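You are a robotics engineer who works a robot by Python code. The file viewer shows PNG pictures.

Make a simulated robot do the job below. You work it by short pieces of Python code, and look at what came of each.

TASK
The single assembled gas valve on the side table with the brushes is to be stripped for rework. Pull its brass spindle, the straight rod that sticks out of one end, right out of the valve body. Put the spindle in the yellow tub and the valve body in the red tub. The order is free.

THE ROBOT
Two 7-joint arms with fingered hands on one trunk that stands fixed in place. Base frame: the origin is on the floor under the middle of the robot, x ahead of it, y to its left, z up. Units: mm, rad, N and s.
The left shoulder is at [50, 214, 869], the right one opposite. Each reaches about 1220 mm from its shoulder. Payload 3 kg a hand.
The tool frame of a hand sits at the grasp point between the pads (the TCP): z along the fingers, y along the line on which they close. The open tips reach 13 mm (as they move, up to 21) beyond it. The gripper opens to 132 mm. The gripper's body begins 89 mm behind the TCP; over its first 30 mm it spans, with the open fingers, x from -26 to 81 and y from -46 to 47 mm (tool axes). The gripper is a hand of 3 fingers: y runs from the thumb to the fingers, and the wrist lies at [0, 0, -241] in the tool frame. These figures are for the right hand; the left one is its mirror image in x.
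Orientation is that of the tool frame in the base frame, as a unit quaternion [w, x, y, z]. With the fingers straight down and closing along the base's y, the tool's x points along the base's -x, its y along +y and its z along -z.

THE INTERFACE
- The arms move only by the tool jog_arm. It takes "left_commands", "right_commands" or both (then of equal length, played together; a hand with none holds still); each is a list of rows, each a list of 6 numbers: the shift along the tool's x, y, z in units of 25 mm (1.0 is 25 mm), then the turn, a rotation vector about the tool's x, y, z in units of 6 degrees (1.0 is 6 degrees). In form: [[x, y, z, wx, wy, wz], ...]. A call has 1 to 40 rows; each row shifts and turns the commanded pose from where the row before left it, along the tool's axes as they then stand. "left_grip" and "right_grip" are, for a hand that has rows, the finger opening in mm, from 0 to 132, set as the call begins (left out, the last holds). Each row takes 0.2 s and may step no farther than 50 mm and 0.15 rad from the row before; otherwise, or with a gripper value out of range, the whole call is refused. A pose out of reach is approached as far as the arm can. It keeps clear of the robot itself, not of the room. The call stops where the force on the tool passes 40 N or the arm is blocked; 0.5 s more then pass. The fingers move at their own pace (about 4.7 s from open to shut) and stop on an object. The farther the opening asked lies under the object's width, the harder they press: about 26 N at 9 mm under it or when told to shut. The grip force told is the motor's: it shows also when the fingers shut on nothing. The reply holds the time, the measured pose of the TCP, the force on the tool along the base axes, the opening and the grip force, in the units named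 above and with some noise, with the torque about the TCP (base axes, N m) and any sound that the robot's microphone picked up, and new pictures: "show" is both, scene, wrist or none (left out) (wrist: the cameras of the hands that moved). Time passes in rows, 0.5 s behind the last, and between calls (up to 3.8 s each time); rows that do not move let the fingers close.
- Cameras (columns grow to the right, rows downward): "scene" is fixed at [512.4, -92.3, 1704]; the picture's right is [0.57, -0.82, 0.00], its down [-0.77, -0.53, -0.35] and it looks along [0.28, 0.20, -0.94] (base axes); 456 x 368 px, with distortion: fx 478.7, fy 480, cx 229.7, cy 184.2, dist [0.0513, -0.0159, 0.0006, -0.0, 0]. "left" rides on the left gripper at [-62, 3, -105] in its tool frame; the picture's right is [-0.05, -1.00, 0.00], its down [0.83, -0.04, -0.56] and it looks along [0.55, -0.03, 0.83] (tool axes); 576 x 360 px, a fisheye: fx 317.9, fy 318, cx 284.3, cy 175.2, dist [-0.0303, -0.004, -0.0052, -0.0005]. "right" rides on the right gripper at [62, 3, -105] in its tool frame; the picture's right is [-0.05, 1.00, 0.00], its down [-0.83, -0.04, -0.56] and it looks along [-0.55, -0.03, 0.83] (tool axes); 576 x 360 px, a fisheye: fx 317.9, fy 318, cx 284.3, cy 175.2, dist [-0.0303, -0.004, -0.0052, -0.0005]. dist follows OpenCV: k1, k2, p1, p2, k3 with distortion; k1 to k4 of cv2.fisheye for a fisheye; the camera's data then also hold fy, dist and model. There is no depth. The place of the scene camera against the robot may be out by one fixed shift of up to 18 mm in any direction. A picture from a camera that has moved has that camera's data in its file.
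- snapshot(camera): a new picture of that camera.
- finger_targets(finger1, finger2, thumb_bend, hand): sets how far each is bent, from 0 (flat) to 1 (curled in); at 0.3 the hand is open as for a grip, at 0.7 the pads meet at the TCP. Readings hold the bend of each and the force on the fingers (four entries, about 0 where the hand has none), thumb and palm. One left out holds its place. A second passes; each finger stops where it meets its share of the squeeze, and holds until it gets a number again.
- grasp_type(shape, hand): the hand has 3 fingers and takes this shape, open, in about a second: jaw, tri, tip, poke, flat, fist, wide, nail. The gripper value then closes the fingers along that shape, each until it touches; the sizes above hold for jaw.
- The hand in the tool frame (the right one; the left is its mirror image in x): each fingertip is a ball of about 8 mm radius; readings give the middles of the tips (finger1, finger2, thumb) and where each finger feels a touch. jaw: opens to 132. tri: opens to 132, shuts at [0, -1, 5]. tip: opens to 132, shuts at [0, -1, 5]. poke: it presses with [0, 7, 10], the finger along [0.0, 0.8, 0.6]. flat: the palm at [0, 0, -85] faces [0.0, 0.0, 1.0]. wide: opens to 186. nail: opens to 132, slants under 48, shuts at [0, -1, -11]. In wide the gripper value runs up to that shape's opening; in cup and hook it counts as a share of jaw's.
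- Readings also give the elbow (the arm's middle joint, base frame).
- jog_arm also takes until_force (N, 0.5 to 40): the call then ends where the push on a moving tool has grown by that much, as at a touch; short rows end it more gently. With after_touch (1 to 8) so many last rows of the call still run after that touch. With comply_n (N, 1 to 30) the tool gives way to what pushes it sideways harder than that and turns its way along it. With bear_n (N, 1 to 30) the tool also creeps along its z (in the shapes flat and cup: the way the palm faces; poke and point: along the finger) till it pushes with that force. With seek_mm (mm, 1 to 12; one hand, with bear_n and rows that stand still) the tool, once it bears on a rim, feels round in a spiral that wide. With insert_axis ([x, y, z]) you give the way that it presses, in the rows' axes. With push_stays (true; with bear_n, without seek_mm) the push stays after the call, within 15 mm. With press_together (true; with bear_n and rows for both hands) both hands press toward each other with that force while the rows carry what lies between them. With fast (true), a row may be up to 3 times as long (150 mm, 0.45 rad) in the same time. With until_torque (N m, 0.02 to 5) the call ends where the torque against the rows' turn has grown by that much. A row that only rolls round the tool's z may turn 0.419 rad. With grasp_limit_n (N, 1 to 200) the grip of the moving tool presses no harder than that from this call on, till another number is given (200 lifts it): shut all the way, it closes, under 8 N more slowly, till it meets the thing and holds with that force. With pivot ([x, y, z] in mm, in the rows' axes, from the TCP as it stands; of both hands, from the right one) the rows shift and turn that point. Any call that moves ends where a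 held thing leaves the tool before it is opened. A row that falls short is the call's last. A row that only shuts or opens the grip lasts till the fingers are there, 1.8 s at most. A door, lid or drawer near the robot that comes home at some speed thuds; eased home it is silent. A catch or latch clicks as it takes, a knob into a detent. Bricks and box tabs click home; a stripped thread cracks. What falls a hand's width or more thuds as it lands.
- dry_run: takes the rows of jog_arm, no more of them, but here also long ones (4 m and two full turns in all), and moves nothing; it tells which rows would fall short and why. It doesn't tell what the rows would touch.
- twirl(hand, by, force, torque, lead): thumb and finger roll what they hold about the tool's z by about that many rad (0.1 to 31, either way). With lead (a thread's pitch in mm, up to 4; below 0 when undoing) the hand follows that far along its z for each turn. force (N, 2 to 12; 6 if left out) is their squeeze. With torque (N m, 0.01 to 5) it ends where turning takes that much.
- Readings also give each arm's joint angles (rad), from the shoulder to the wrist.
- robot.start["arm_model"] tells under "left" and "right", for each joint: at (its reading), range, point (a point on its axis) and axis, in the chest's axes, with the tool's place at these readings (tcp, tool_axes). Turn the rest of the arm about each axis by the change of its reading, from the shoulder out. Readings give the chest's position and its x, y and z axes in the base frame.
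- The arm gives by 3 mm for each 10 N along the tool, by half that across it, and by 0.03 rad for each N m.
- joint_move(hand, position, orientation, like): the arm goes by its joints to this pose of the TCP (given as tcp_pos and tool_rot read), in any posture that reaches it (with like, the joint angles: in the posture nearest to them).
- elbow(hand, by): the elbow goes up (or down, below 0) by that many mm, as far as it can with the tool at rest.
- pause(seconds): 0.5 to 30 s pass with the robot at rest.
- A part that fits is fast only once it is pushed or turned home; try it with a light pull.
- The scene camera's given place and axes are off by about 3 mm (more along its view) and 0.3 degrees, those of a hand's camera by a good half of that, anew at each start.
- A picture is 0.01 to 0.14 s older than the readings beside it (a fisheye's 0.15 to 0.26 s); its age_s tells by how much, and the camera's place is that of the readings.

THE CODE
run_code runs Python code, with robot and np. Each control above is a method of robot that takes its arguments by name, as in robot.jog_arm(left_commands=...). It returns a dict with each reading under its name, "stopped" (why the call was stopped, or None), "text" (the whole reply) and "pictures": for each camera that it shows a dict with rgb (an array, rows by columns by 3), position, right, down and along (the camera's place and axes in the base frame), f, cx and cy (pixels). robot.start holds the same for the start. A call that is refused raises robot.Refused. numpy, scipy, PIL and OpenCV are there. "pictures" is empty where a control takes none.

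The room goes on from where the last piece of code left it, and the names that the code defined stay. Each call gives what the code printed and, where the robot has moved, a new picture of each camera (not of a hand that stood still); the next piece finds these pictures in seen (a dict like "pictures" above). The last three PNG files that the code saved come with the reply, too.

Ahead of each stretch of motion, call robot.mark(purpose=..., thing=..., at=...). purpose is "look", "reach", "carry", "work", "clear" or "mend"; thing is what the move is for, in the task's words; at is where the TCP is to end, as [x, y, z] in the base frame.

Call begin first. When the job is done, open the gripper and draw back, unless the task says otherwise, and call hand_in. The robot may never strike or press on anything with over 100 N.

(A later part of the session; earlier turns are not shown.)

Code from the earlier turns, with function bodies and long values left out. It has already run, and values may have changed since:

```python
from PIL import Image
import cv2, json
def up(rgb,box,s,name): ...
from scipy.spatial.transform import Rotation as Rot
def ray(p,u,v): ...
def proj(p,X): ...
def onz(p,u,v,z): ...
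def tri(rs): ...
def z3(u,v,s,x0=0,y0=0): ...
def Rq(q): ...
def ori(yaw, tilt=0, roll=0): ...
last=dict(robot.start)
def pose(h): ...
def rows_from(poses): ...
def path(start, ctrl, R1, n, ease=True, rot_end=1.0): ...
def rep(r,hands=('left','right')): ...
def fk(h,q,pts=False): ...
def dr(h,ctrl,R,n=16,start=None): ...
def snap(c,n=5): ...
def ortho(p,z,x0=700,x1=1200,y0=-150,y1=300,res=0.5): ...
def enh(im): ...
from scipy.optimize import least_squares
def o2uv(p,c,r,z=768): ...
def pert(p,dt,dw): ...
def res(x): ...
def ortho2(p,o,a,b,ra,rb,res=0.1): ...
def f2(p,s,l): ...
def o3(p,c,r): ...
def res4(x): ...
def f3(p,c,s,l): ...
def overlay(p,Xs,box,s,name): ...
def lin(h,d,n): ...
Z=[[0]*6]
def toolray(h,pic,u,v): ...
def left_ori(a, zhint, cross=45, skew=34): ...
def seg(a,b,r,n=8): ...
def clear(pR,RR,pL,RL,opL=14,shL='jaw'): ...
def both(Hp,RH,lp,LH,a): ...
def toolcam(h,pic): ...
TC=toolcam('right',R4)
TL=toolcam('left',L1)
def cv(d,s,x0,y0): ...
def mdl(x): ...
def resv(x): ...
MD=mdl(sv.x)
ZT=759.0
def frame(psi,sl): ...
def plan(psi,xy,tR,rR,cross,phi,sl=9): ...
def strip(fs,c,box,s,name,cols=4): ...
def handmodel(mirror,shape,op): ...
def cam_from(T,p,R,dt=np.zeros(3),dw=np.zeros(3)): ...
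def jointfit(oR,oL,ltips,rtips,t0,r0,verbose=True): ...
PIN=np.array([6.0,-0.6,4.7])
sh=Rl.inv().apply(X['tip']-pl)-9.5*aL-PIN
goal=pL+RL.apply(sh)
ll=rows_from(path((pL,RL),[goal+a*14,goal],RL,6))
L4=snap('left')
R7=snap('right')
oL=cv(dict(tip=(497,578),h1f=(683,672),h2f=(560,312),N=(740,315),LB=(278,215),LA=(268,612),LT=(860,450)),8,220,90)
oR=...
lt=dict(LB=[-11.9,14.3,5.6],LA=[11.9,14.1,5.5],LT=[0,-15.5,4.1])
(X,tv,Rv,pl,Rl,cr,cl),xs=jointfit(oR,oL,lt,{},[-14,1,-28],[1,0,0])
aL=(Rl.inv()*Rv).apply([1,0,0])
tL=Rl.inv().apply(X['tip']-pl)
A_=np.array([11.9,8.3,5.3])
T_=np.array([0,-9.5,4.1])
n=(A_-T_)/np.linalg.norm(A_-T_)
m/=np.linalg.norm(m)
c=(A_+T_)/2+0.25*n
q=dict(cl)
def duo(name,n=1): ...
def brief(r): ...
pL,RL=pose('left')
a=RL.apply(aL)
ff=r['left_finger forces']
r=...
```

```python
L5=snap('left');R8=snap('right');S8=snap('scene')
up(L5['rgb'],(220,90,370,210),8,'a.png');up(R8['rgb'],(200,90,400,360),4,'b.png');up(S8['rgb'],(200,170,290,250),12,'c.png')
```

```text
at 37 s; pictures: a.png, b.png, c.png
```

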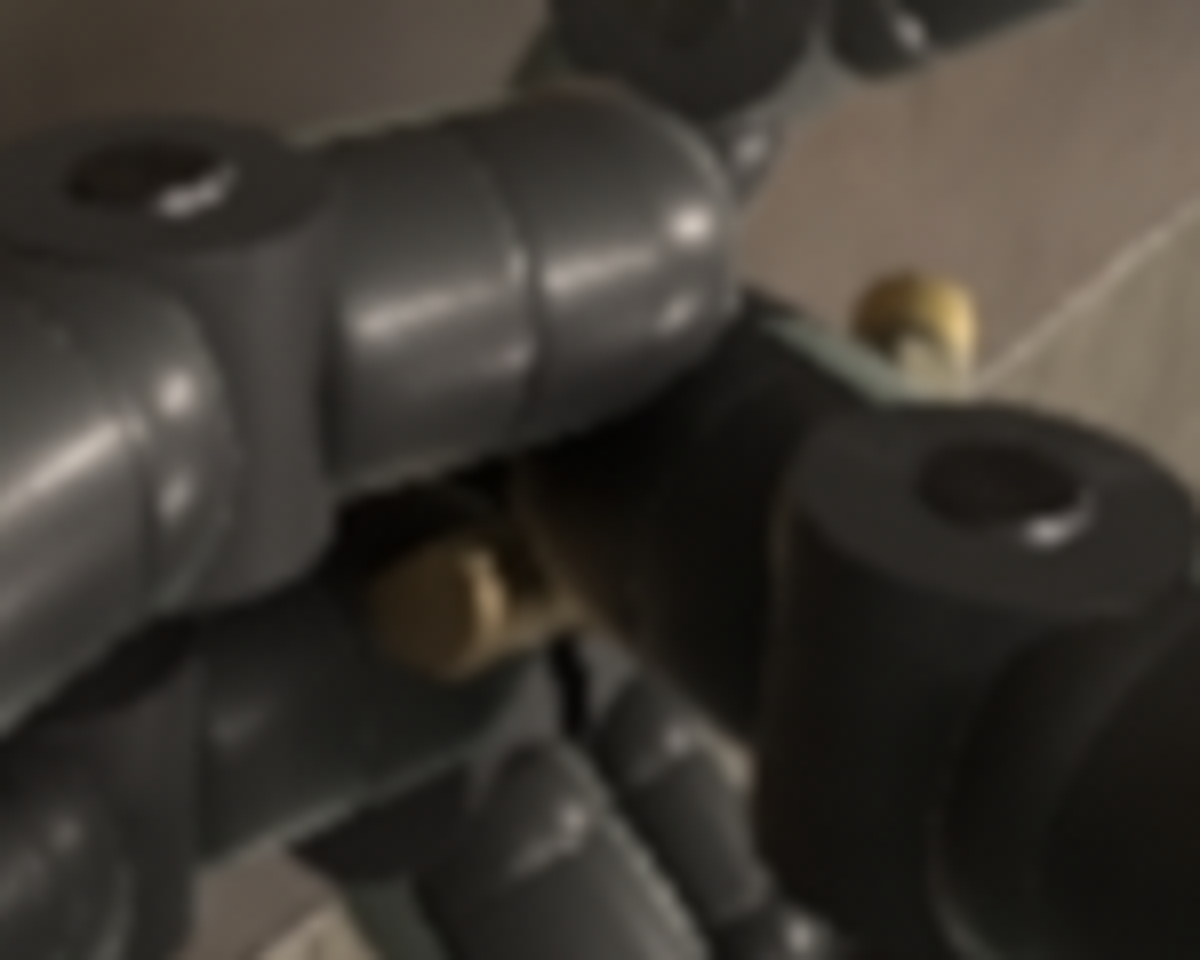

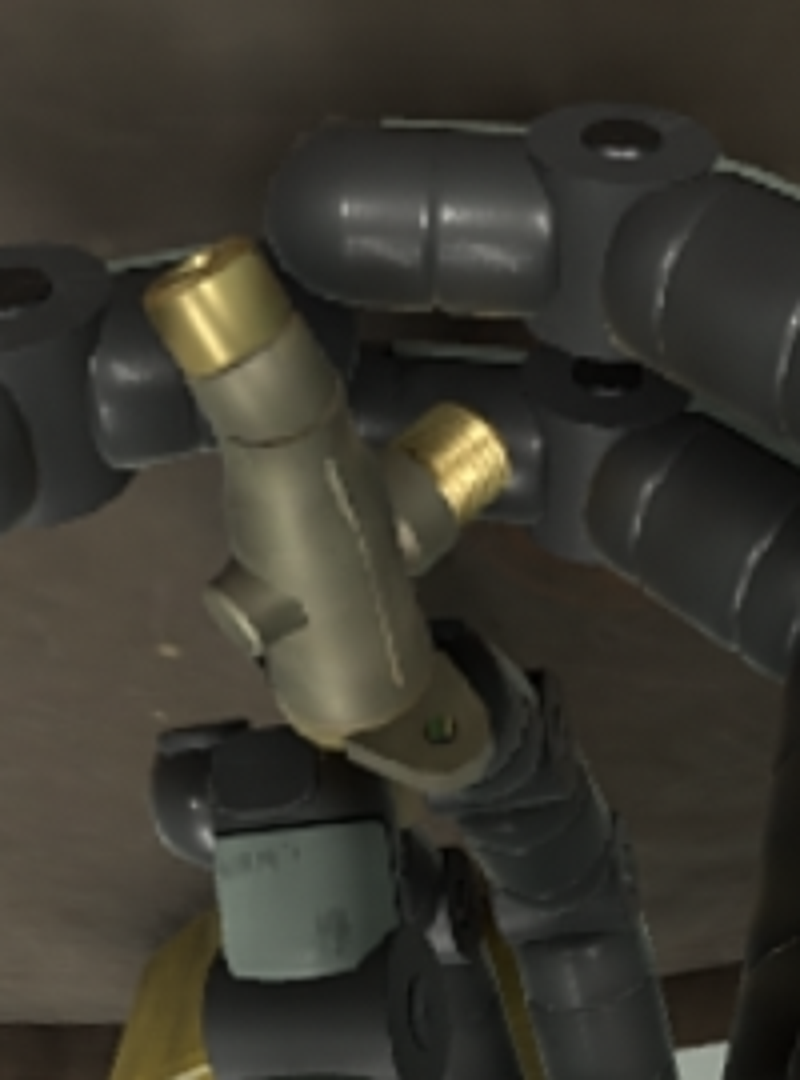

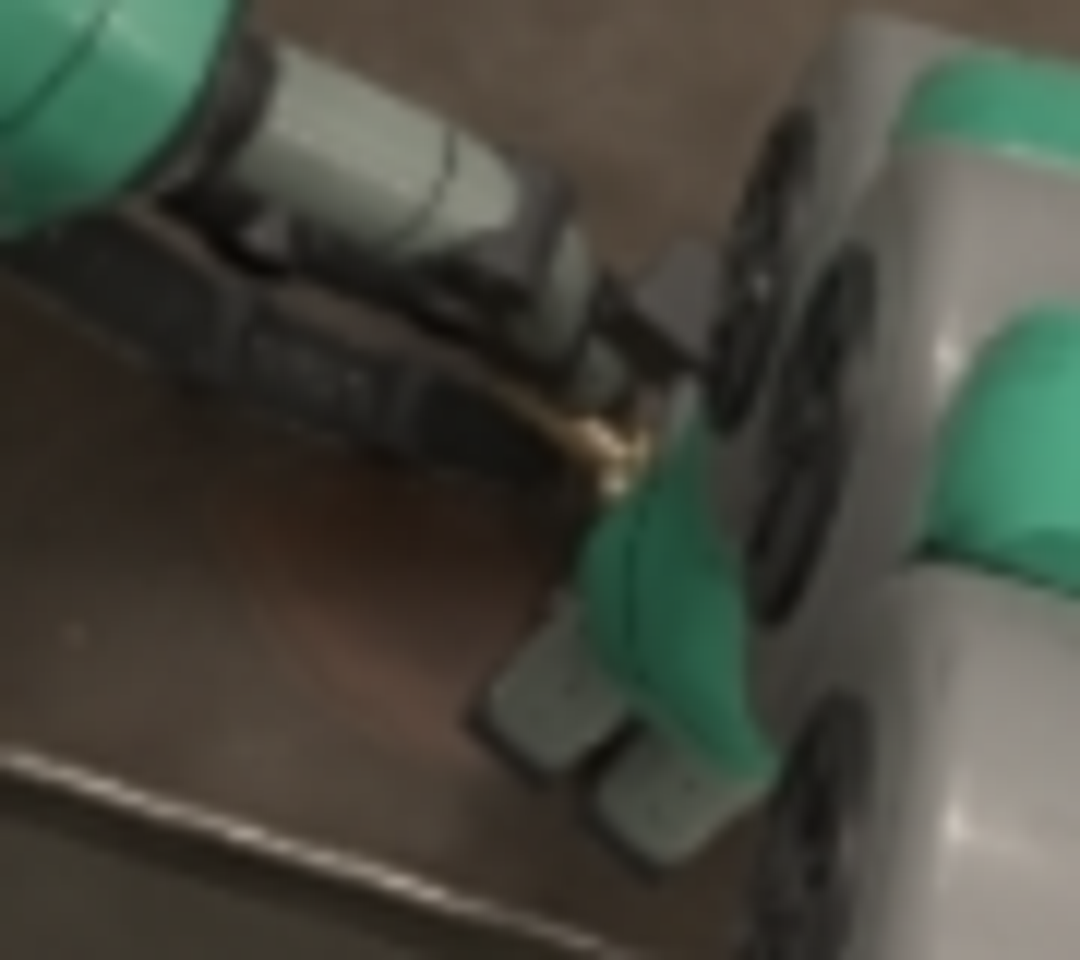

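```python
oL=cv(dict(tip=(442,608),N=(915,305)),8,220,90)
oR=cv(dict(N=(197,263),ring=(283,412),stub=(231,617),h1=(440,730),be=(356,680),port=(485,440)),4,200,90)
CAL=xs.copy()
def posefit(oR,oL,t0,r0):
    pR,RR=pose('right');pL,RL=pose('left')
    def un(x):
        Rv=RR*Rot.from_rotvec(x[3:6])*Rot.from_matrix(np.diag([-1.,1,-1])); tv=pR+RR.apply(x[:3]); pl=pL+x[6:9]
        X={k:tv+Rv.apply(np.array(v)*0.97) for k,v in MD.items()}
        X['h1f']=X['h1']+Rv.apply([2.5,0,0]);X['h2f']=X['h2']+Rv.apply([2.5,0,0]); X['tip']=X['tip']+Rv.apply([0.6,0,0])
        return X,tv,Rv,pl,cam_from(TC,pR,RR,np.array([-.2,.8,-.8])),cam_from(TL,pl,RL,np.array([1.9,1.4,-1.7]))
    def f(x):
        X,tv,Rv,pl,cr,cl=un(x);out=[]
        for c,o in((cr,oR),(cl,oL)):
            for k,v in o.items(): out+=list(proj(c,X[k])[0]-v)
        return np.r_[out,x[6:9]/1.5]
    s=least_squares(f,np.r_[t0,r0,0,0,0],x_scale='jac',loss='soft_l1'); X,tv,Rv,pl,cr,cl=un(s.x)
    print('cost',round(s.cost,2),'max',np.abs(s.fun).max().round(2),'Lerr',s.x[6:9])
    print('right frame: be',RR.inv().apply(tv-pR),'axis',(RR.inv()*Rv).apply([1,0,0]),'port',(RR.inv()*Rv).apply([0,1,0]),'portend',RR.inv().apply(X['port']-pR))
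    print('left frame: tip',RL.inv().apply(X['tip']-pl),'be',RL.inv().apply(tv-pl),'axis',(RL.inv()*Rv).apply([1,0,0]),'port',(RL.inv()*Rv).apply([0,1,0]))
    print('base',tv,Rv.as_matrix().T)
    return X,tv,Rv,pl
X,tv,Rv,pl=posefit(oR,oL,[-22,1,-30],[.6,0,0])
robot.mark(purpose='mend',thing='valve body',at=list(pose('right')[0]+[0,8,20]))
r=robot.jog_arm(right_commands=Z*4,right_grip=36); brief(r)
```

```text
cost 3.99 max 1.79 Lerr [-0.568  0.035 -1.109]
right frame: be [-23.402   1.281 -30.728] axis [-0.983  0.124  0.134] port [0.181 0.744 0.643] portend [ -5.732  13.123 -20.873]
left frame: tip [ 4.014  4.874 -3.949] be [ 9.875 -8.366 18.03 ] axis [-0.223  0.503 -0.835] port [0.687 0.689 0.231]
base [771.489  39.338 804.057] [[-0.048  0.996  0.07 ]
 [-0.719  0.014 -0.695]
 [-0.694 -0.083  0.715]]
stopped None t 38.8 {}
left {'tcp_pos': [776.0, 60.8, 808.4], 'contact_force': [-0.1, 0.6, -0.4], 'mean force': [0.04, -0.35, 0.06], 'moment': [0.02, 0.01, -0.02], 'opening': 0.3, 'finger_force': 15.6, 'finger forces': [0.0, 11.3, 0.1, 0.0, 14.3, 0.0], 'fingertips': [[-11.6, -0.4, 2.6], [12.4, 8.4, 5.3], [0.5, -6.0, 2.5]], 'touch': [None, [8.0, 3.9, 5.0], [2.4, -2.1, 3.7]]}
right {'tcp_pos': [773.0, 22.3, 769.7], 'contact_force': [-0.7, 0.8, -0.9], 'mean force': [-0.07, 0.23, -0.16], 'moment': [0.02, 0.01, 0.0], 'opening': 35.9, 'finger_force': 0.1, 'finger forces': [0.0, 0.1, 0.0, 0.0, 0.0, 0.0], 'fingertips': [[12.0, 25.4, -9.5], [-12.3, 25.8, -10.8], [-0.1, -27.0, -12.3]]}
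at 39 s; pictures: scene, right
```

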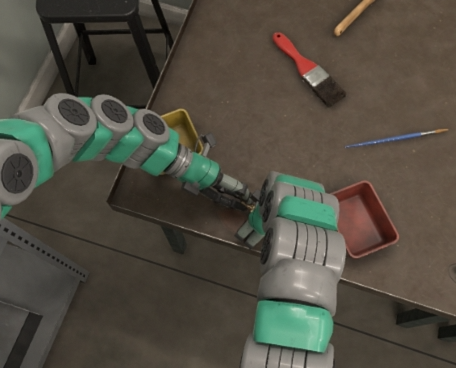

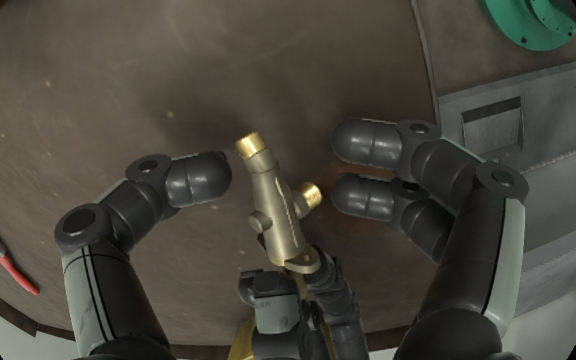

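```python
L5=snap('left');R8=snap('right')
up(L5['rgb'],(220,70,370,210),7,'a.png');up(R8['rgb'],(180,70,400,340),4,'b.png')
```

```text
at 39 s; pictures: a.png, b.png
```

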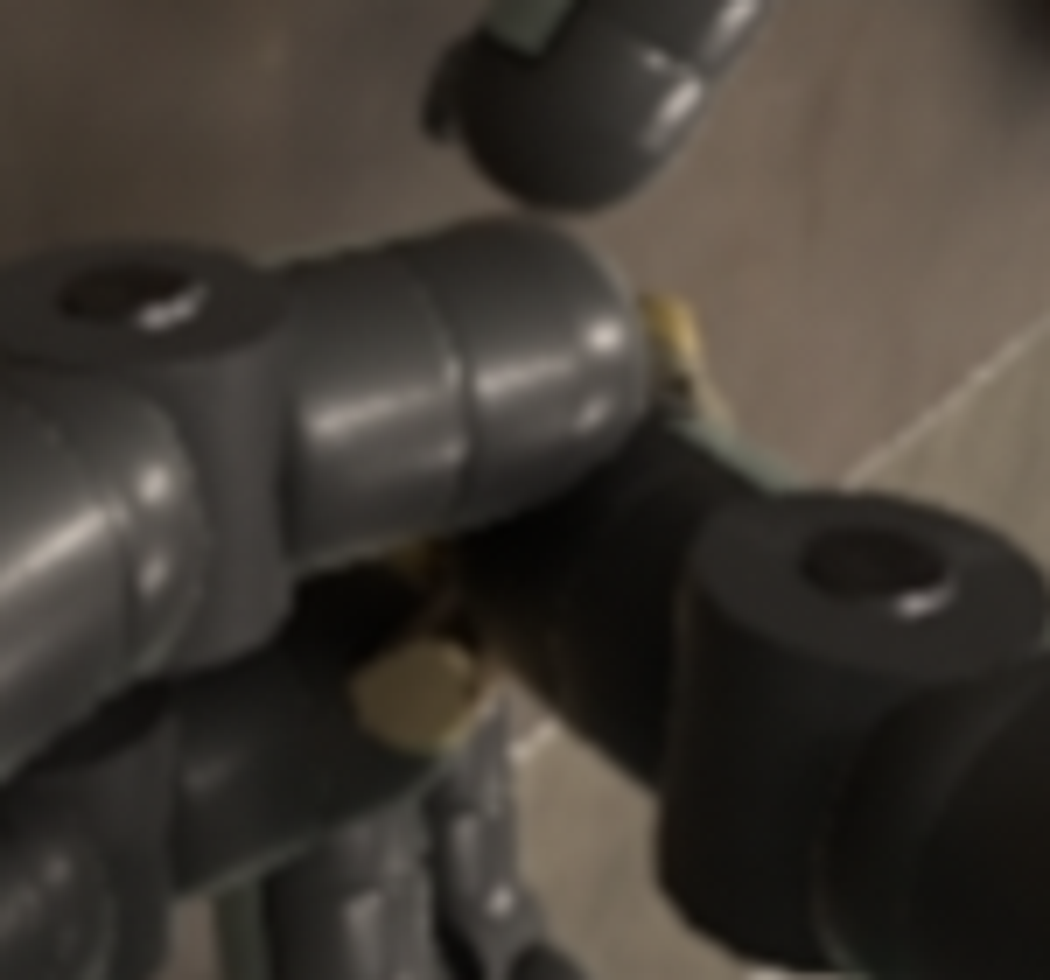

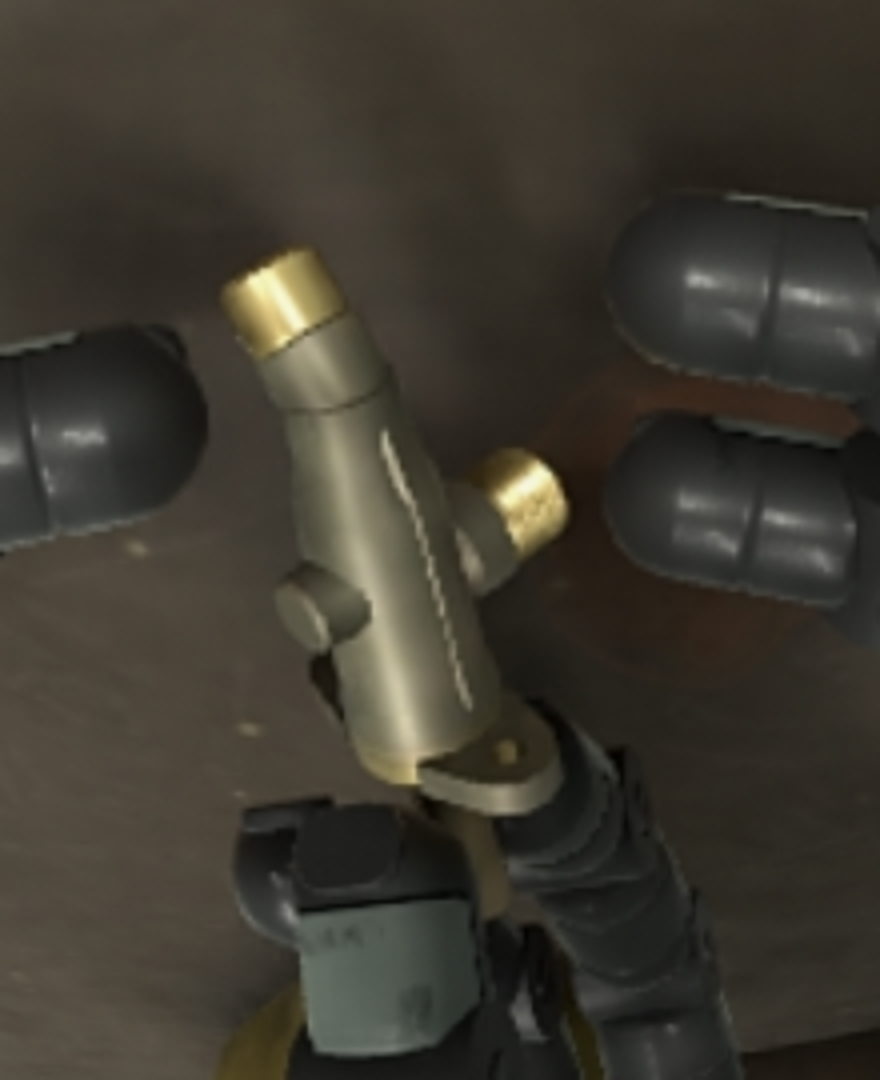

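```python
oL=cv(dict(tip=(418,690),N=(655,325)),7,220,70)
oR=cv(dict(N=(268,272),ring=(338,393),stub=(300,617),h1=(506,752),be=(422,718),port=(542,480)),4,180,70)
X,tv,Rv,pl=posefit(oR,oL,[-22,1,-30],[.6,0,0])
pR,RR=pose('right');pL,RL=pose('left')
def rgrip(rho,pitch=0,s=-14.6,yaw=0,dz=0,y=-1.0):
    R=Rv*Rot.from_matrix(np.diag([-1.,1,-1]))*Rot.from_euler('x',-rho,degrees=True)*Rot.from_euler('z',yaw,degrees=True)*Rot.from_euler('y',pitch,degrees=True)
    return tv+Rv.apply([s,0,0])-R.apply([0,y,-11.6+dz]),R
for rho in(0,10,20,30,40):
    p,R=rgrip(rho); B,_=handmodel(False,'nail',30); low=((R.apply(B[:,:3])+p)[:,2]-B[:,3]).min()-ZT
    print(rho,p,R.apply([0,0,1]),(R.inv()*Rv).apply([0,1,0]),clear(p,R,pL,RL,0),round(low,1),np.degrees((RR.inv()*R).as_rotvec()),dr('right',[p],R,8)[:150])
```

```text
cost 3.85 max 2.09 Lerr [-0.129  0.017 -1.32 ]
right frame: be [-23.857   0.536 -25.826] axis [-0.982  0.165 -0.091] port [0.064 0.746 0.663] portend [ -8.343  11.814 -12.346]
left frame: tip [ 4.372  3.155 -5.08 ] be [ 8.513 -5.06  19.58 ] axis [-0.157  0.312 -0.937] port [0.651 0.747 0.139]
base [772.728  40.326 799.889] [[-0.101  0.953  0.287]
 [-0.712  0.132 -0.69 ]
 [-0.695 -0.274  0.665]]
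0 [781.556  29.732 787.299] [ 0.695  0.274 -0.665] [0. 1. 0.] (np.float64(4.7), np.float64(44.4)) -0.9 [41.141 -8.44  -7.235] every row is in reach
10 [779.89   29.9   786.152] [ 0.561  0.293 -0.774] [0.    0.985 0.174] (np.float64(4.7), np.float64(38.1)) 4.8 [31.172 -7.706 -7.87 ] every row is in reach
20 [778.051  29.962 785.296] [ 0.409  0.303 -0.861] [-0.     0.94   0.342] (np.float64(4.8), np.float64(33.2)) 11.2 [21.203 -6.944 -8.455] right hand would fall short: row 7 (row 7: joint 3, 7 at its end (1 is at the shoulder); short by 2.0 mm and 0.052 rad; another posture of the arm rea
30 [776.095  29.916 784.756] [ 0.246  0.303 -0.921] [0.    0.866 0.5  ] (np.float64(5.2), np.float64(30.2)) 17.9 [11.234 -6.155 -8.991] every row is in reach
40 [774.082  29.765 784.549] [ 0.075  0.295 -0.953] [0.    0.766 0.643] (np.float64(5.7), np.float64(28.8)) 22.3 [ 1.264 -5.34  -9.478] every row is in reach
at 39 s; pictures: scene
```

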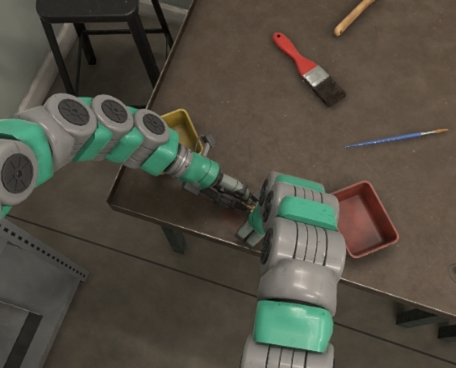

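```python
cB=tv+Rv.apply([-14.6,0,0]); av_=Rv.apply([1,0,0])
dR=Rot.from_euler('z',-14,degrees=True)*Rot.from_rotvec(av_*np.radians(12)); dT=np.array([0,0,9.])
def mv(p,R): return cB+dT+dR.apply(p-cB),dR*R
gR=mv(*rgrip(0,y=0.7,dz=-0.3)); gL=mv(pL,RL)
N_=9
psR=path((pR,RR),[gR[0]],gR[1],N_); psL=path((pL,RL),[gL[0]],gL[1],N_)
VS=np.array(seg((-30,0,0),(0,0,0),6.6)+seg((-14.6,0,0),(-14.6,15,0),5.5,4)+seg((-34,0,0),(-42,0,-5),4.5,3)+seg((-1,0,-11),(-1,0,11),4.5,5))
VL=RL.inv().apply(Rv.apply(VS[:,:3])+tv-pL)
B,_=handmodel(False,'nail',36)
for (p1,R1_),(p2,R2_) in zip(psR,psL):
    W=R1_.apply(B[:,:3])+p1
    D=np.linalg.norm(W[:,None]-(R2_.apply(VL)+p2)[None],axis=2)-B[:,3][:,None]-VS[:,3][None]
    print(round(D.min(),1),clear(p1,R1_,p2,R2_,0),round((W[:,2]-B[:,3]).min()-ZT,1))
ap=dR.apply(av_)
t=robot.dry_run(right_commands=rows_from(psR)+Z*4,left_commands=rows_from(psL+path(gL,[gL[0]+ap*50],gL[1],4)[1:]))['text'];print(t,gR[0],gL[0],gL[1].apply([0,0,1]),gR[1].apply([0,0,1]))
```

```text
3.9 (np.float64(14.4), np.float64(24.6)) 9.9
3.7 (np.float64(13.8), np.float64(24.6)) 10.6
3.4 (np.float64(12.7), np.float64(25.1)) 11.7
3.0 (np.float64(11.5), np.float64(26.4)) 13.0
2.6 (np.float64(10.1), np.float64(27.9)) 13.9
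2.4 (np.float64(8.6), np.float64(30.6)) 14.0
2.2 (np.float64(7.2), np.float64(34.2)) 14.0
2.2 (np.float64(6.0), np.float64(38.1)) 14.0
2.2 (np.float64(5.0), np.float64(41.5)) 14.1
2.3 (np.float64(4.4), np.float64(43.8)) 14.1
every row is in reach
left fingertips at the last pose, as now bent (base frame): [[803.0, 106.0, 828.0], [778.0, 106.0, 824.0], [793.0, 101.0, 834.0]]
right fingertips at the last pose, as now bent (base frame): [[754.0, 22.0, 785.0], [756.0, 45.0, 792.0], [796.0, 19.0, 818.0]] [781.756  28.111 795.631] [784.69   59.628 816.27 ] [-0.047 -0.8   -0.598] [ 0.587  0.158 -0.794]
at 39 s; pictures: scene
```

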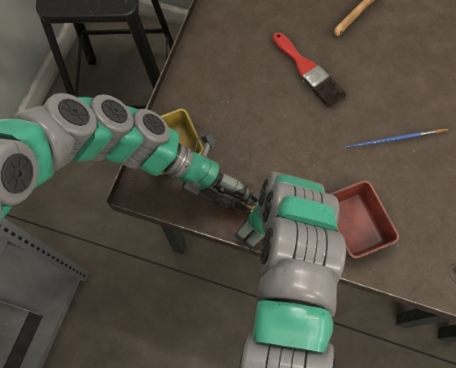

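```python
robot.mark(purpose='mend',thing='valve body',at=list(gR[0]))
r=robot.jog_arm(right_commands=rows_from(psR),left_commands=rows_from(psL)); brief(r); print(r['right_joint angles'])
L6=snap('left');R9=snap('right')
up(L6['rgb'],(220,70,370,210),7,'a.png');up(R9['rgb'],(180,70,400,340),4,'b.png')
```

```text
stopped None t 44.2 {}
left {'tcp_pos': [783.8, 59.0, 817.5], 'contact_force': [-0.5, 0.0, 0.8], 'moment': [0.04, 0.02, 0.0], 'opening': 0.3, 'finger_force': 16.6, 'finger forces': [0.0, 11.9, 0.0, 0.0, 14.5, 0.1], 'fingertips': [[-11.6, -0.4, 2.6], [12.0, 7.0, 5.1], [0.1, -7.9, 3.4]], 'touch': [None, [7.7, 3.1, 4.4], [1.6, -3.3, 3.9]]}
right {'tcp_pos': [779.7, 29.8, 793.7], 'contact_force': [-0.3, -0.1, 0.7], 'moment': [-0.05, -0.04, 0.01], 'opening': 35.9, 'finger_force': 0.1, 'finger forces': [0.0, 0.1, 0.0, 0.0, 0.0, 0.0], 'fingertips': [[12.0, 25.4, -9.5], [-12.3, 25.8, -10.8], [-0.1, -27.0, -12.3]]}
[-0.281, 0.283, -0.07, 0.408, -0.209, 0.002, -2.292]
at 44 s; pictures: scene, right, left, a.png, b.png
```

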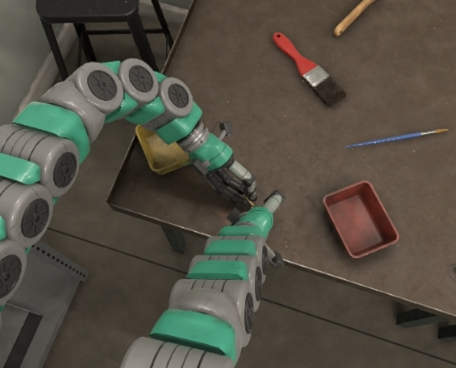

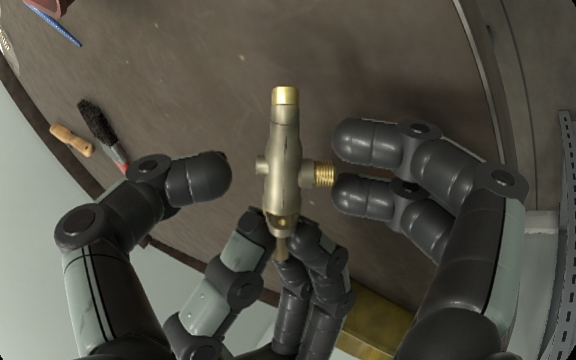

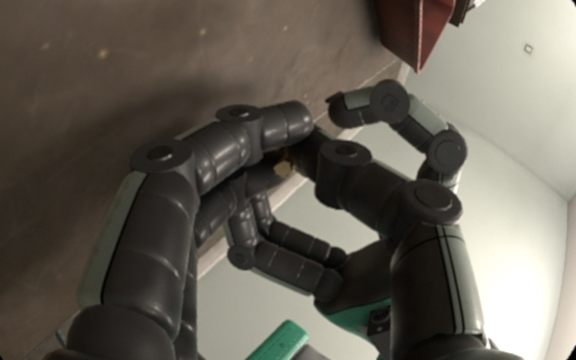

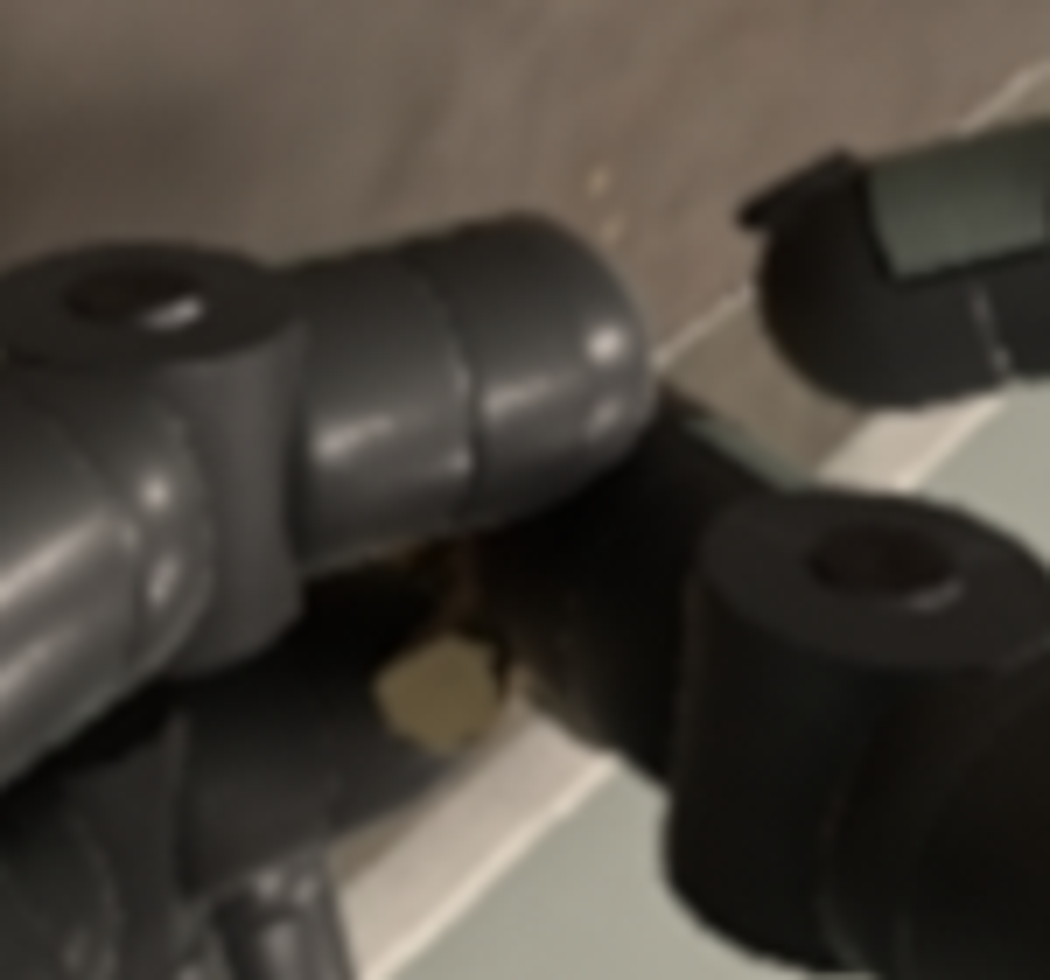

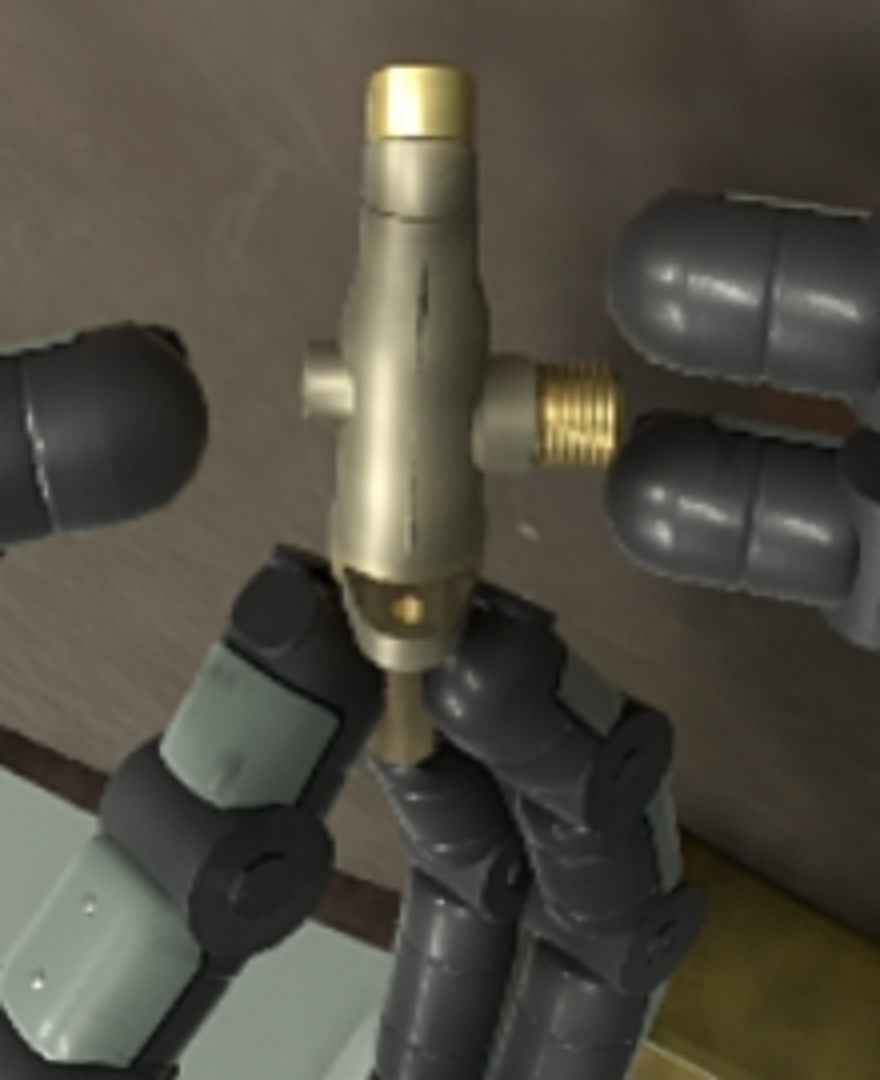

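```python
oL=cv(dict(tip=(440,690),RT=(893,270)),7,220,70)
oR=cv(dict(N=(421,70),ring=(419,205),stub=(305,378),h1=(408,608),be=(408,548),port=(613,415),tip=(403,748),LA=(500,688),R1=(700,280),R2=(688,497),RT=(112,420)),4,180,70)
X,tv,Rv,pl=posefit({k:v for k,v in oR.items() if k[0] not in 'LR'},{'tip':oL['tip']},[-14,1,-12],[0,0,0])
oL['LB']=z3(505,360,7,220,70)
(X,tv,Rv,pl,Rl,cr,cl),xs=jointfit(oR,oL,dict(LA=[11.9,7.2,5.1],LB=[-11.8,-0.4,2.6]),dict(R1=[11.9,25.4,-10.5],R2=[-11.9,25.8,-10.7],RT=[0,-27,-12.3]),[-14,1,-12],[0,0,0])
pR,RR=pose('right')
print('right frame: be',RR.inv().apply(tv-pR),'axis',(RR.inv()*Rv).apply([1,0,0]),'port',(RR.inv()*Rv).apply([0,1,0]),'portend',RR.inv().apply(X['port']-pR))
print('left frame: tip',Rl.inv().apply(X['tip']-pl),'be',Rl.inv().apply(tv-pl),'axis',(Rl.inv()*Rv).apply([1,0,0]))
```

```text
cost 1.7 max 1.37 Lerr [-0.58   0.744 -0.528]
right frame: be [-13.312  -0.916 -14.136] axis [-0.995 -0.081 -0.058] port [-0.082  0.996  0.017] portend [ -0.305  18.553 -12.975]
left frame: tip [ 4.964  2.021 -4.446] be [ 9.511 -3.694 20.84 ] axis [-0.173  0.217 -0.961] port [0.621 0.781 0.065]
base [773.881  39.971 809.21 ] [[ 0.161  0.914  0.373]
 [-0.775  0.351 -0.525]
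 [-0.61  -0.205  0.765]]
cost 3.999163609761112 scale 0.9720587882905496 Lerr [-1.479  1.057 -0.312] rcam [-0.584  0.579 -0.719] lcam [2.624 1.481 0.786] tip+ 0.45075122687316493
[[-0.423 -0.491  0.582  0.203 -0.169  1.424 -0.268 -0.2    0.004 -0.143  0.021  0.171 -0.395 -0.091]
 [ 0.008  0.014  0.174 -0.706  0.223  0.293  0.095 -0.349 -1.019  0.124  1.181 -0.272  0.228  0.343]]
right frame: be [-14.041  -1.005 -13.802] axis [-0.995 -0.077 -0.066] port [-0.077  0.997  0.011] portend [ -0.916  18.445 -12.64 ]
left frame: tip [ 3.907  2.128 -4.636] be [ 8.17  -3.573 20.605] axis [-0.163  0.217 -0.962]
at 44 s; pictures: none, as the robot has not moved
```

```python
rows=[[-0.4/25,-0.6/25,-1.6/25,0,0,0]]+Z*4
r=robot.jog_arm(right_commands=rows,right_grip=0,grasp_limit_n=15); brief(r)
L7=snap('left',3);R10=snap('right',3)
up(L7['rgb'],(220,70,370,210),7,'a.png');up(R10['rgb'],(180,70,400,340),4,'b.png')
```

```text
stopped None t 45.7 {}
left {'tcp_pos': [784.0, 59.2, 817.7], 'contact_force': [1.2, -0.2, 0.6], 'mean force': [0.53, -0.16, 0.07], 'moment': [-0.01, 0.0, -0.03], 'opening': 0.3, 'finger_force': 16.2, 'finger forces': [0.1, 11.9, 0.1, 0.0, 15.7, 0.1], 'fingertips': [[-11.6, -0.4, 2.6], [12.0, 7.0, 5.1], [0.1, -7.9, 3.4]], 'touch': [None, [7.9, 3.3, 4.6], [2.2, -2.9, 3.7]]}
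right {'tcp_pos': [780.8, 29.9, 795.8], 'contact_force': [-0.9, -0.1, 0.4], 'mean force': [-0.63, -0.04, -0.25], 'moment': [-0.01, -0.01, -0.01], 'opening': 12.4, 'finger_force': 15.4, 'finger forces': [3.0, 2.4, 0.0, 0.0, 2.9, 0.0], 'fingertips': [[11.8, 13.1, -11.1], [-12.3, 12.1, -11.0], [-0.1, -18.2, -12.1]], 'touch': [[6.9, 9.4, -11.9], [-9.0, 9.1, -12.5], [0.4, -9.8, -12.3]]}
at 46 s; pictures: scene, right, a.png, b.png
```

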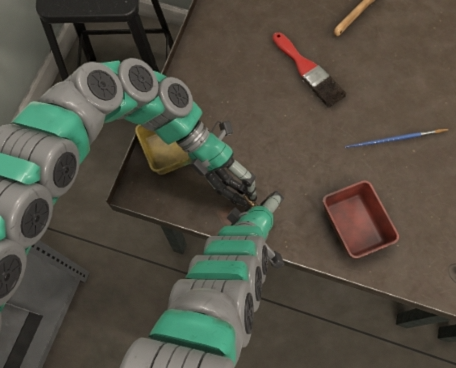

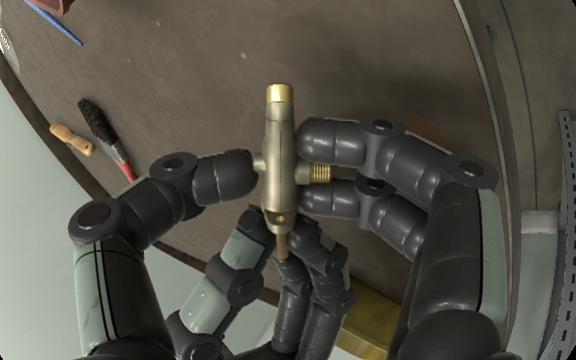

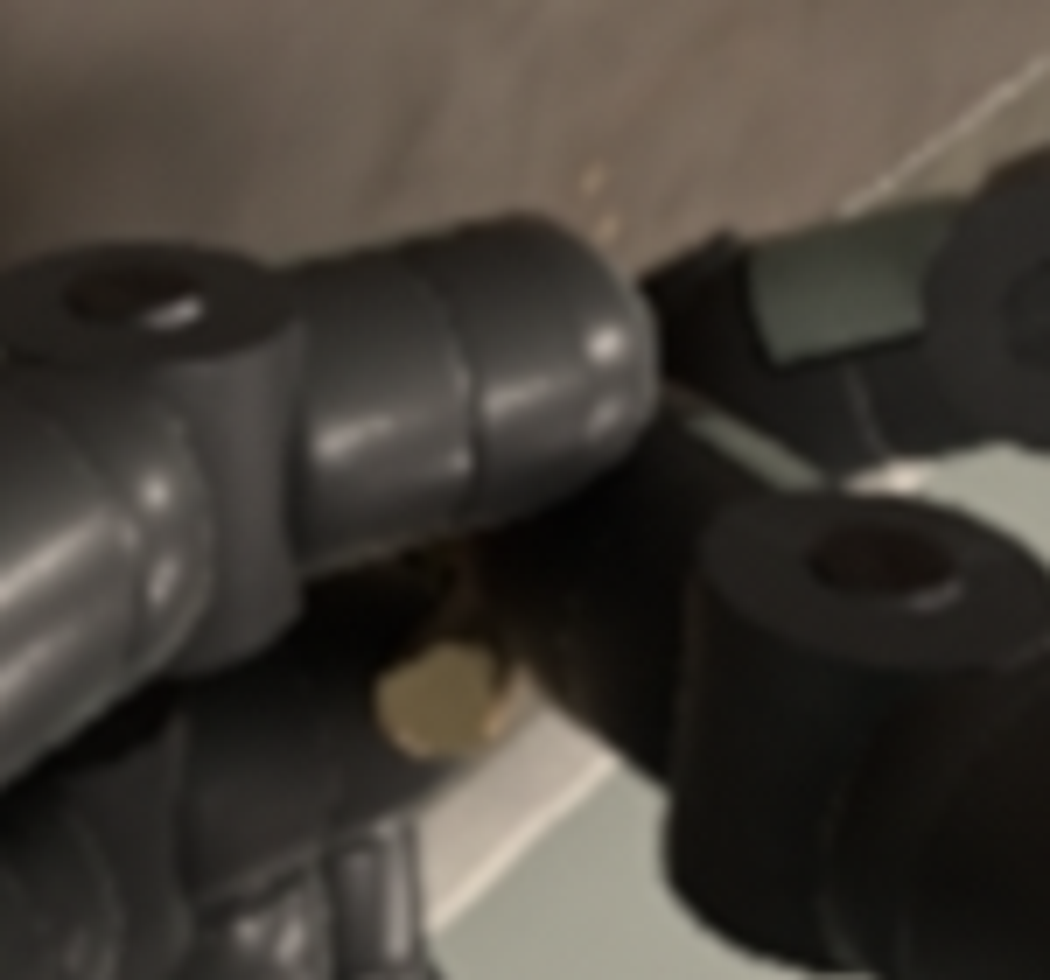

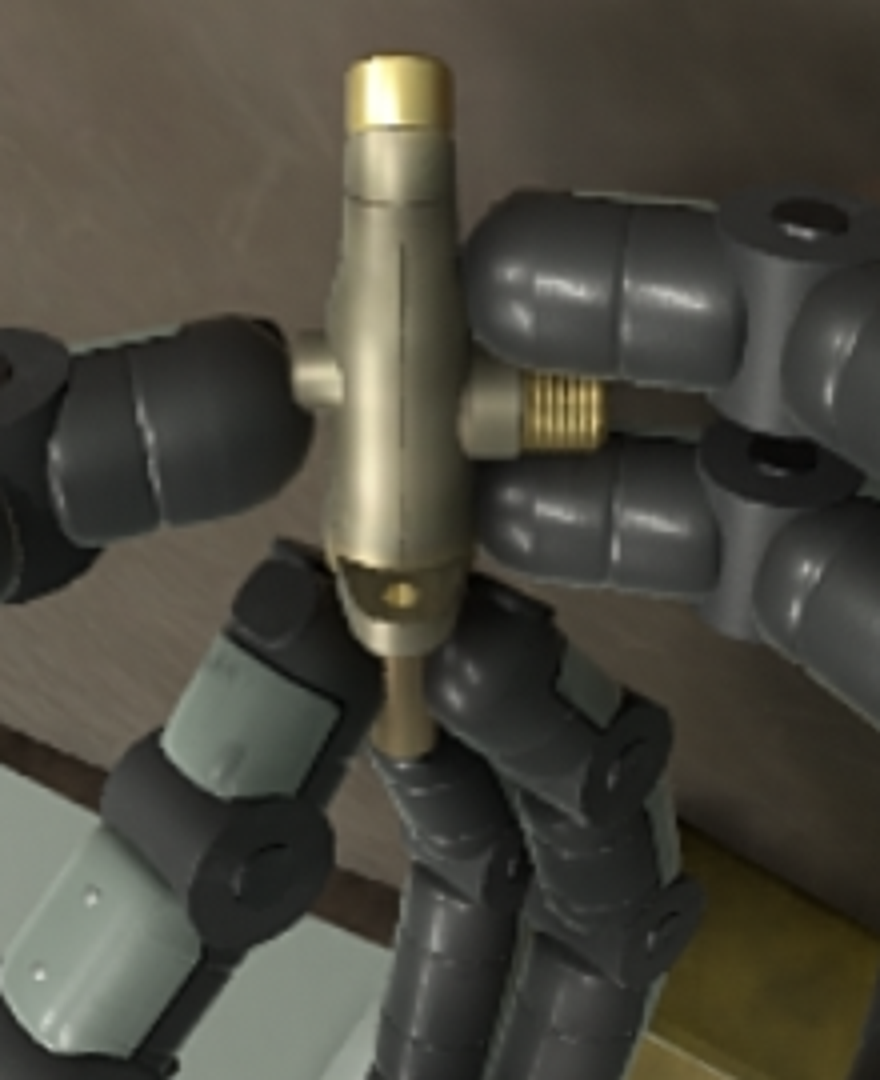

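```python
r=robot.jog_arm(right_commands=Z*1,right_grip=0,grasp_limit_n=20); brief(r)
R10=snap('right',3);up(R10['rgb'],(180,70,400,340),4,'b.png')
```

```text
stopped None t 46.3 {}
left {'tcp_pos': [784.1, 59.1, 817.9], 'contact_force': [1.0, -1.1, 1.3], 'mean force': [0.58, -0.13, 0.44], 'moment': [0.02, 0.01, 0.01], 'opening': 0.3, 'finger_force': 15.8, 'finger forces': [0.0, 11.8, 0.0, 0.1, 15.4, 0.1], 'fingertips': [[-11.6, -0.4, 2.6], [12.0, 7.0, 5.1], [0.1, -7.9, 3.4]], 'touch': [None, [7.7, 2.7, 4.9], [2.0, -3.3, 4.2]]}
right {'tcp_pos': [781.0, 30.0, 795.7], 'contact_force': [-1.4, 0.6, 0.3], 'mean force': [-0.45, -0.1, -0.32], 'moment': [-0.06, 0.0, 0.03], 'opening': 10.6, 'finger_force': 13.8, 'finger forces': [7.2, 5.7, 0.0, 0.0, 10.4, 0.0], 'fingertips': [[11.6, 12.4, -10.7], [-12.2, 11.3, -11.4], [-0.1, -16.4, -13.2]], 'touch': [[10.5, 6.5, -11.9], [-9.7, 7.6, -12.6], [1.2, -9.7, -13.7]]}
at 46 s; pictures: scene, b.png
```

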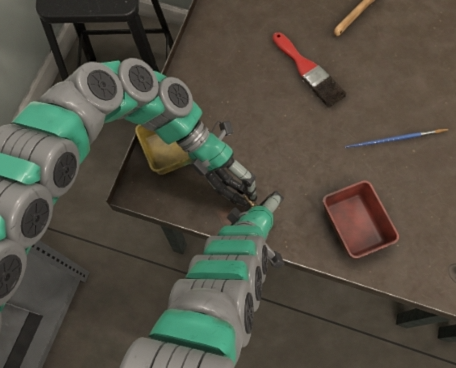

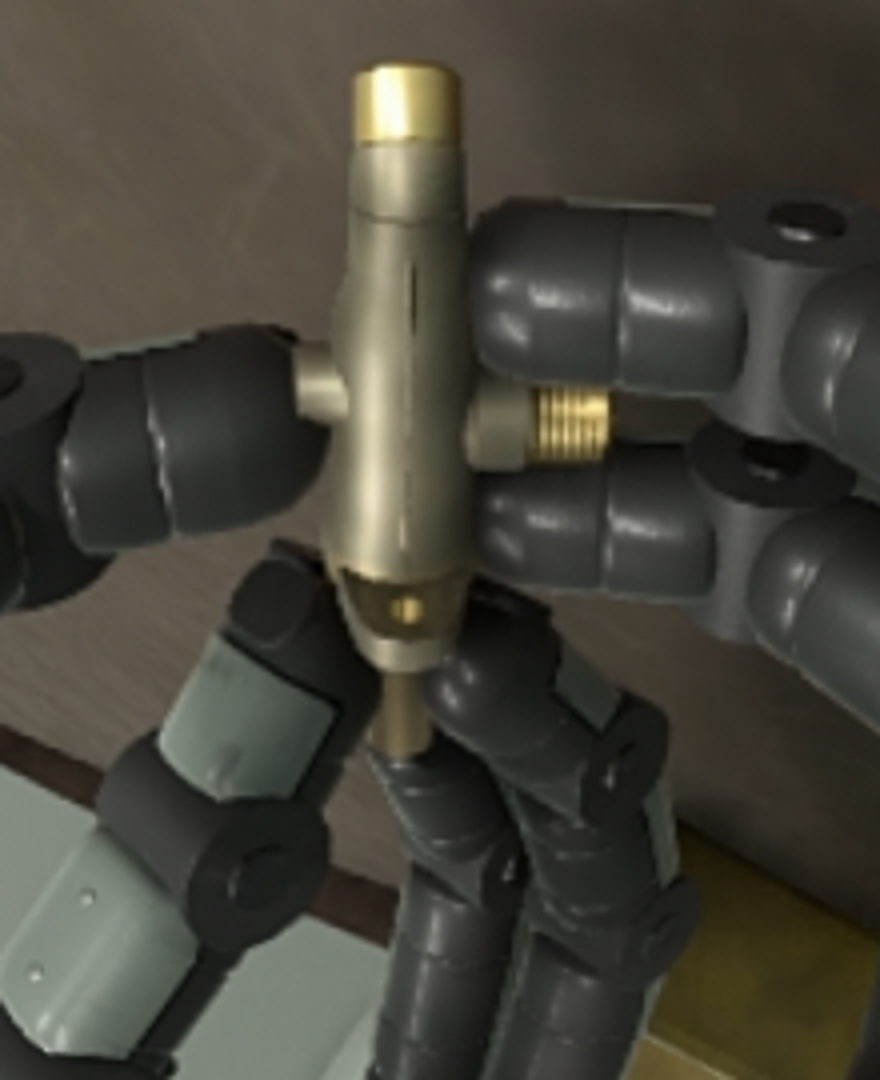

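```python
oR=cv(dict(N=(407,68),ring=(408,207),stub=(298,380),h1=(405,610),be=(402,550),port=(607,420),tip=(400,745)),4,180,70)
X,tv,Rv,pl=posefit(oR,{'tip':z3(440,698,7,220,70)},[-14,1,-12],[0,0,0])
a=Rv.apply([1,0,0]); pL0=pose('left')[0]
robot.mark(purpose='work',thing='brass spindle',at=list(pL0+a*40))
r=robot.jog_arm(left_commands=lin('left',a*9,3),until_force=16); brief(r)
L7=snap('left',1);R10=snap('right',1)
up(L7['rgb'],(220,70,370,210),7,'a.png');up(R10['rgb'],(180,70,400,340),4,'b.png')
```

```text
cost 1.78 max 1.57 Lerr [ 0.181 -0.239  0.196]
right frame: be [-13.031  -1.344 -14.559] axis [-0.997 -0.069 -0.037] port [-0.07   0.997  0.015] portend [  0.234  17.968 -13.734]
left frame: tip [ 4.699  1.946 -5.599] be [ 9.427 -4.416 19.499] axis [-0.18   0.242 -0.954] port [0.627 0.775 0.078]
base [775.233  39.741 811.683] [[ 0.162  0.923  0.348]
 [-0.78   0.336 -0.527]
 [-0.604 -0.186  0.775]]
stopped None t 47.3 {}
left {'tcp_pos': [786.3, 65.7, 821.4], 'contact_force': [0.0, -4.1, -1.0], 'moment': [-0.02, -0.01, 0.02], 'opening': 0.3, 'finger_force': 16.5, 'finger forces': [0.0, 11.6, 0.1, 0.1, 15.1, 0.1], 'fingertips': [[-11.5, -1.1, 1.9], [12.0, 7.0, 5.1], [-0.1, -8.1, 3.9]], 'touch': [None, [7.4, 3.5, 4.0], [1.9, -3.3, 4.0]]}
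right {'tcp_pos': [781.2, 30.5, 796.5], 'contact_force': [0.2, 4.4, 0.1], 'moment': [-0.04, 0.04, 0.01], 'opening': 10.6, 'finger_force': 20.1, 'finger forces': [9.2, 8.6, 0.0, 0.0, 16.3, 0.0], 'fingertips': [[11.6, 12.4, -10.7], [-12.4, 10.9, -11.7], [0.2, -14.8, -13.2]], 'touch': [[10.3, 7.4, -12.2], [-10.4, 7.2, -13.3], [1.9, -10.0, -14.3]]}
at 47 s; pictures: scene, left, a.png, b.png
```

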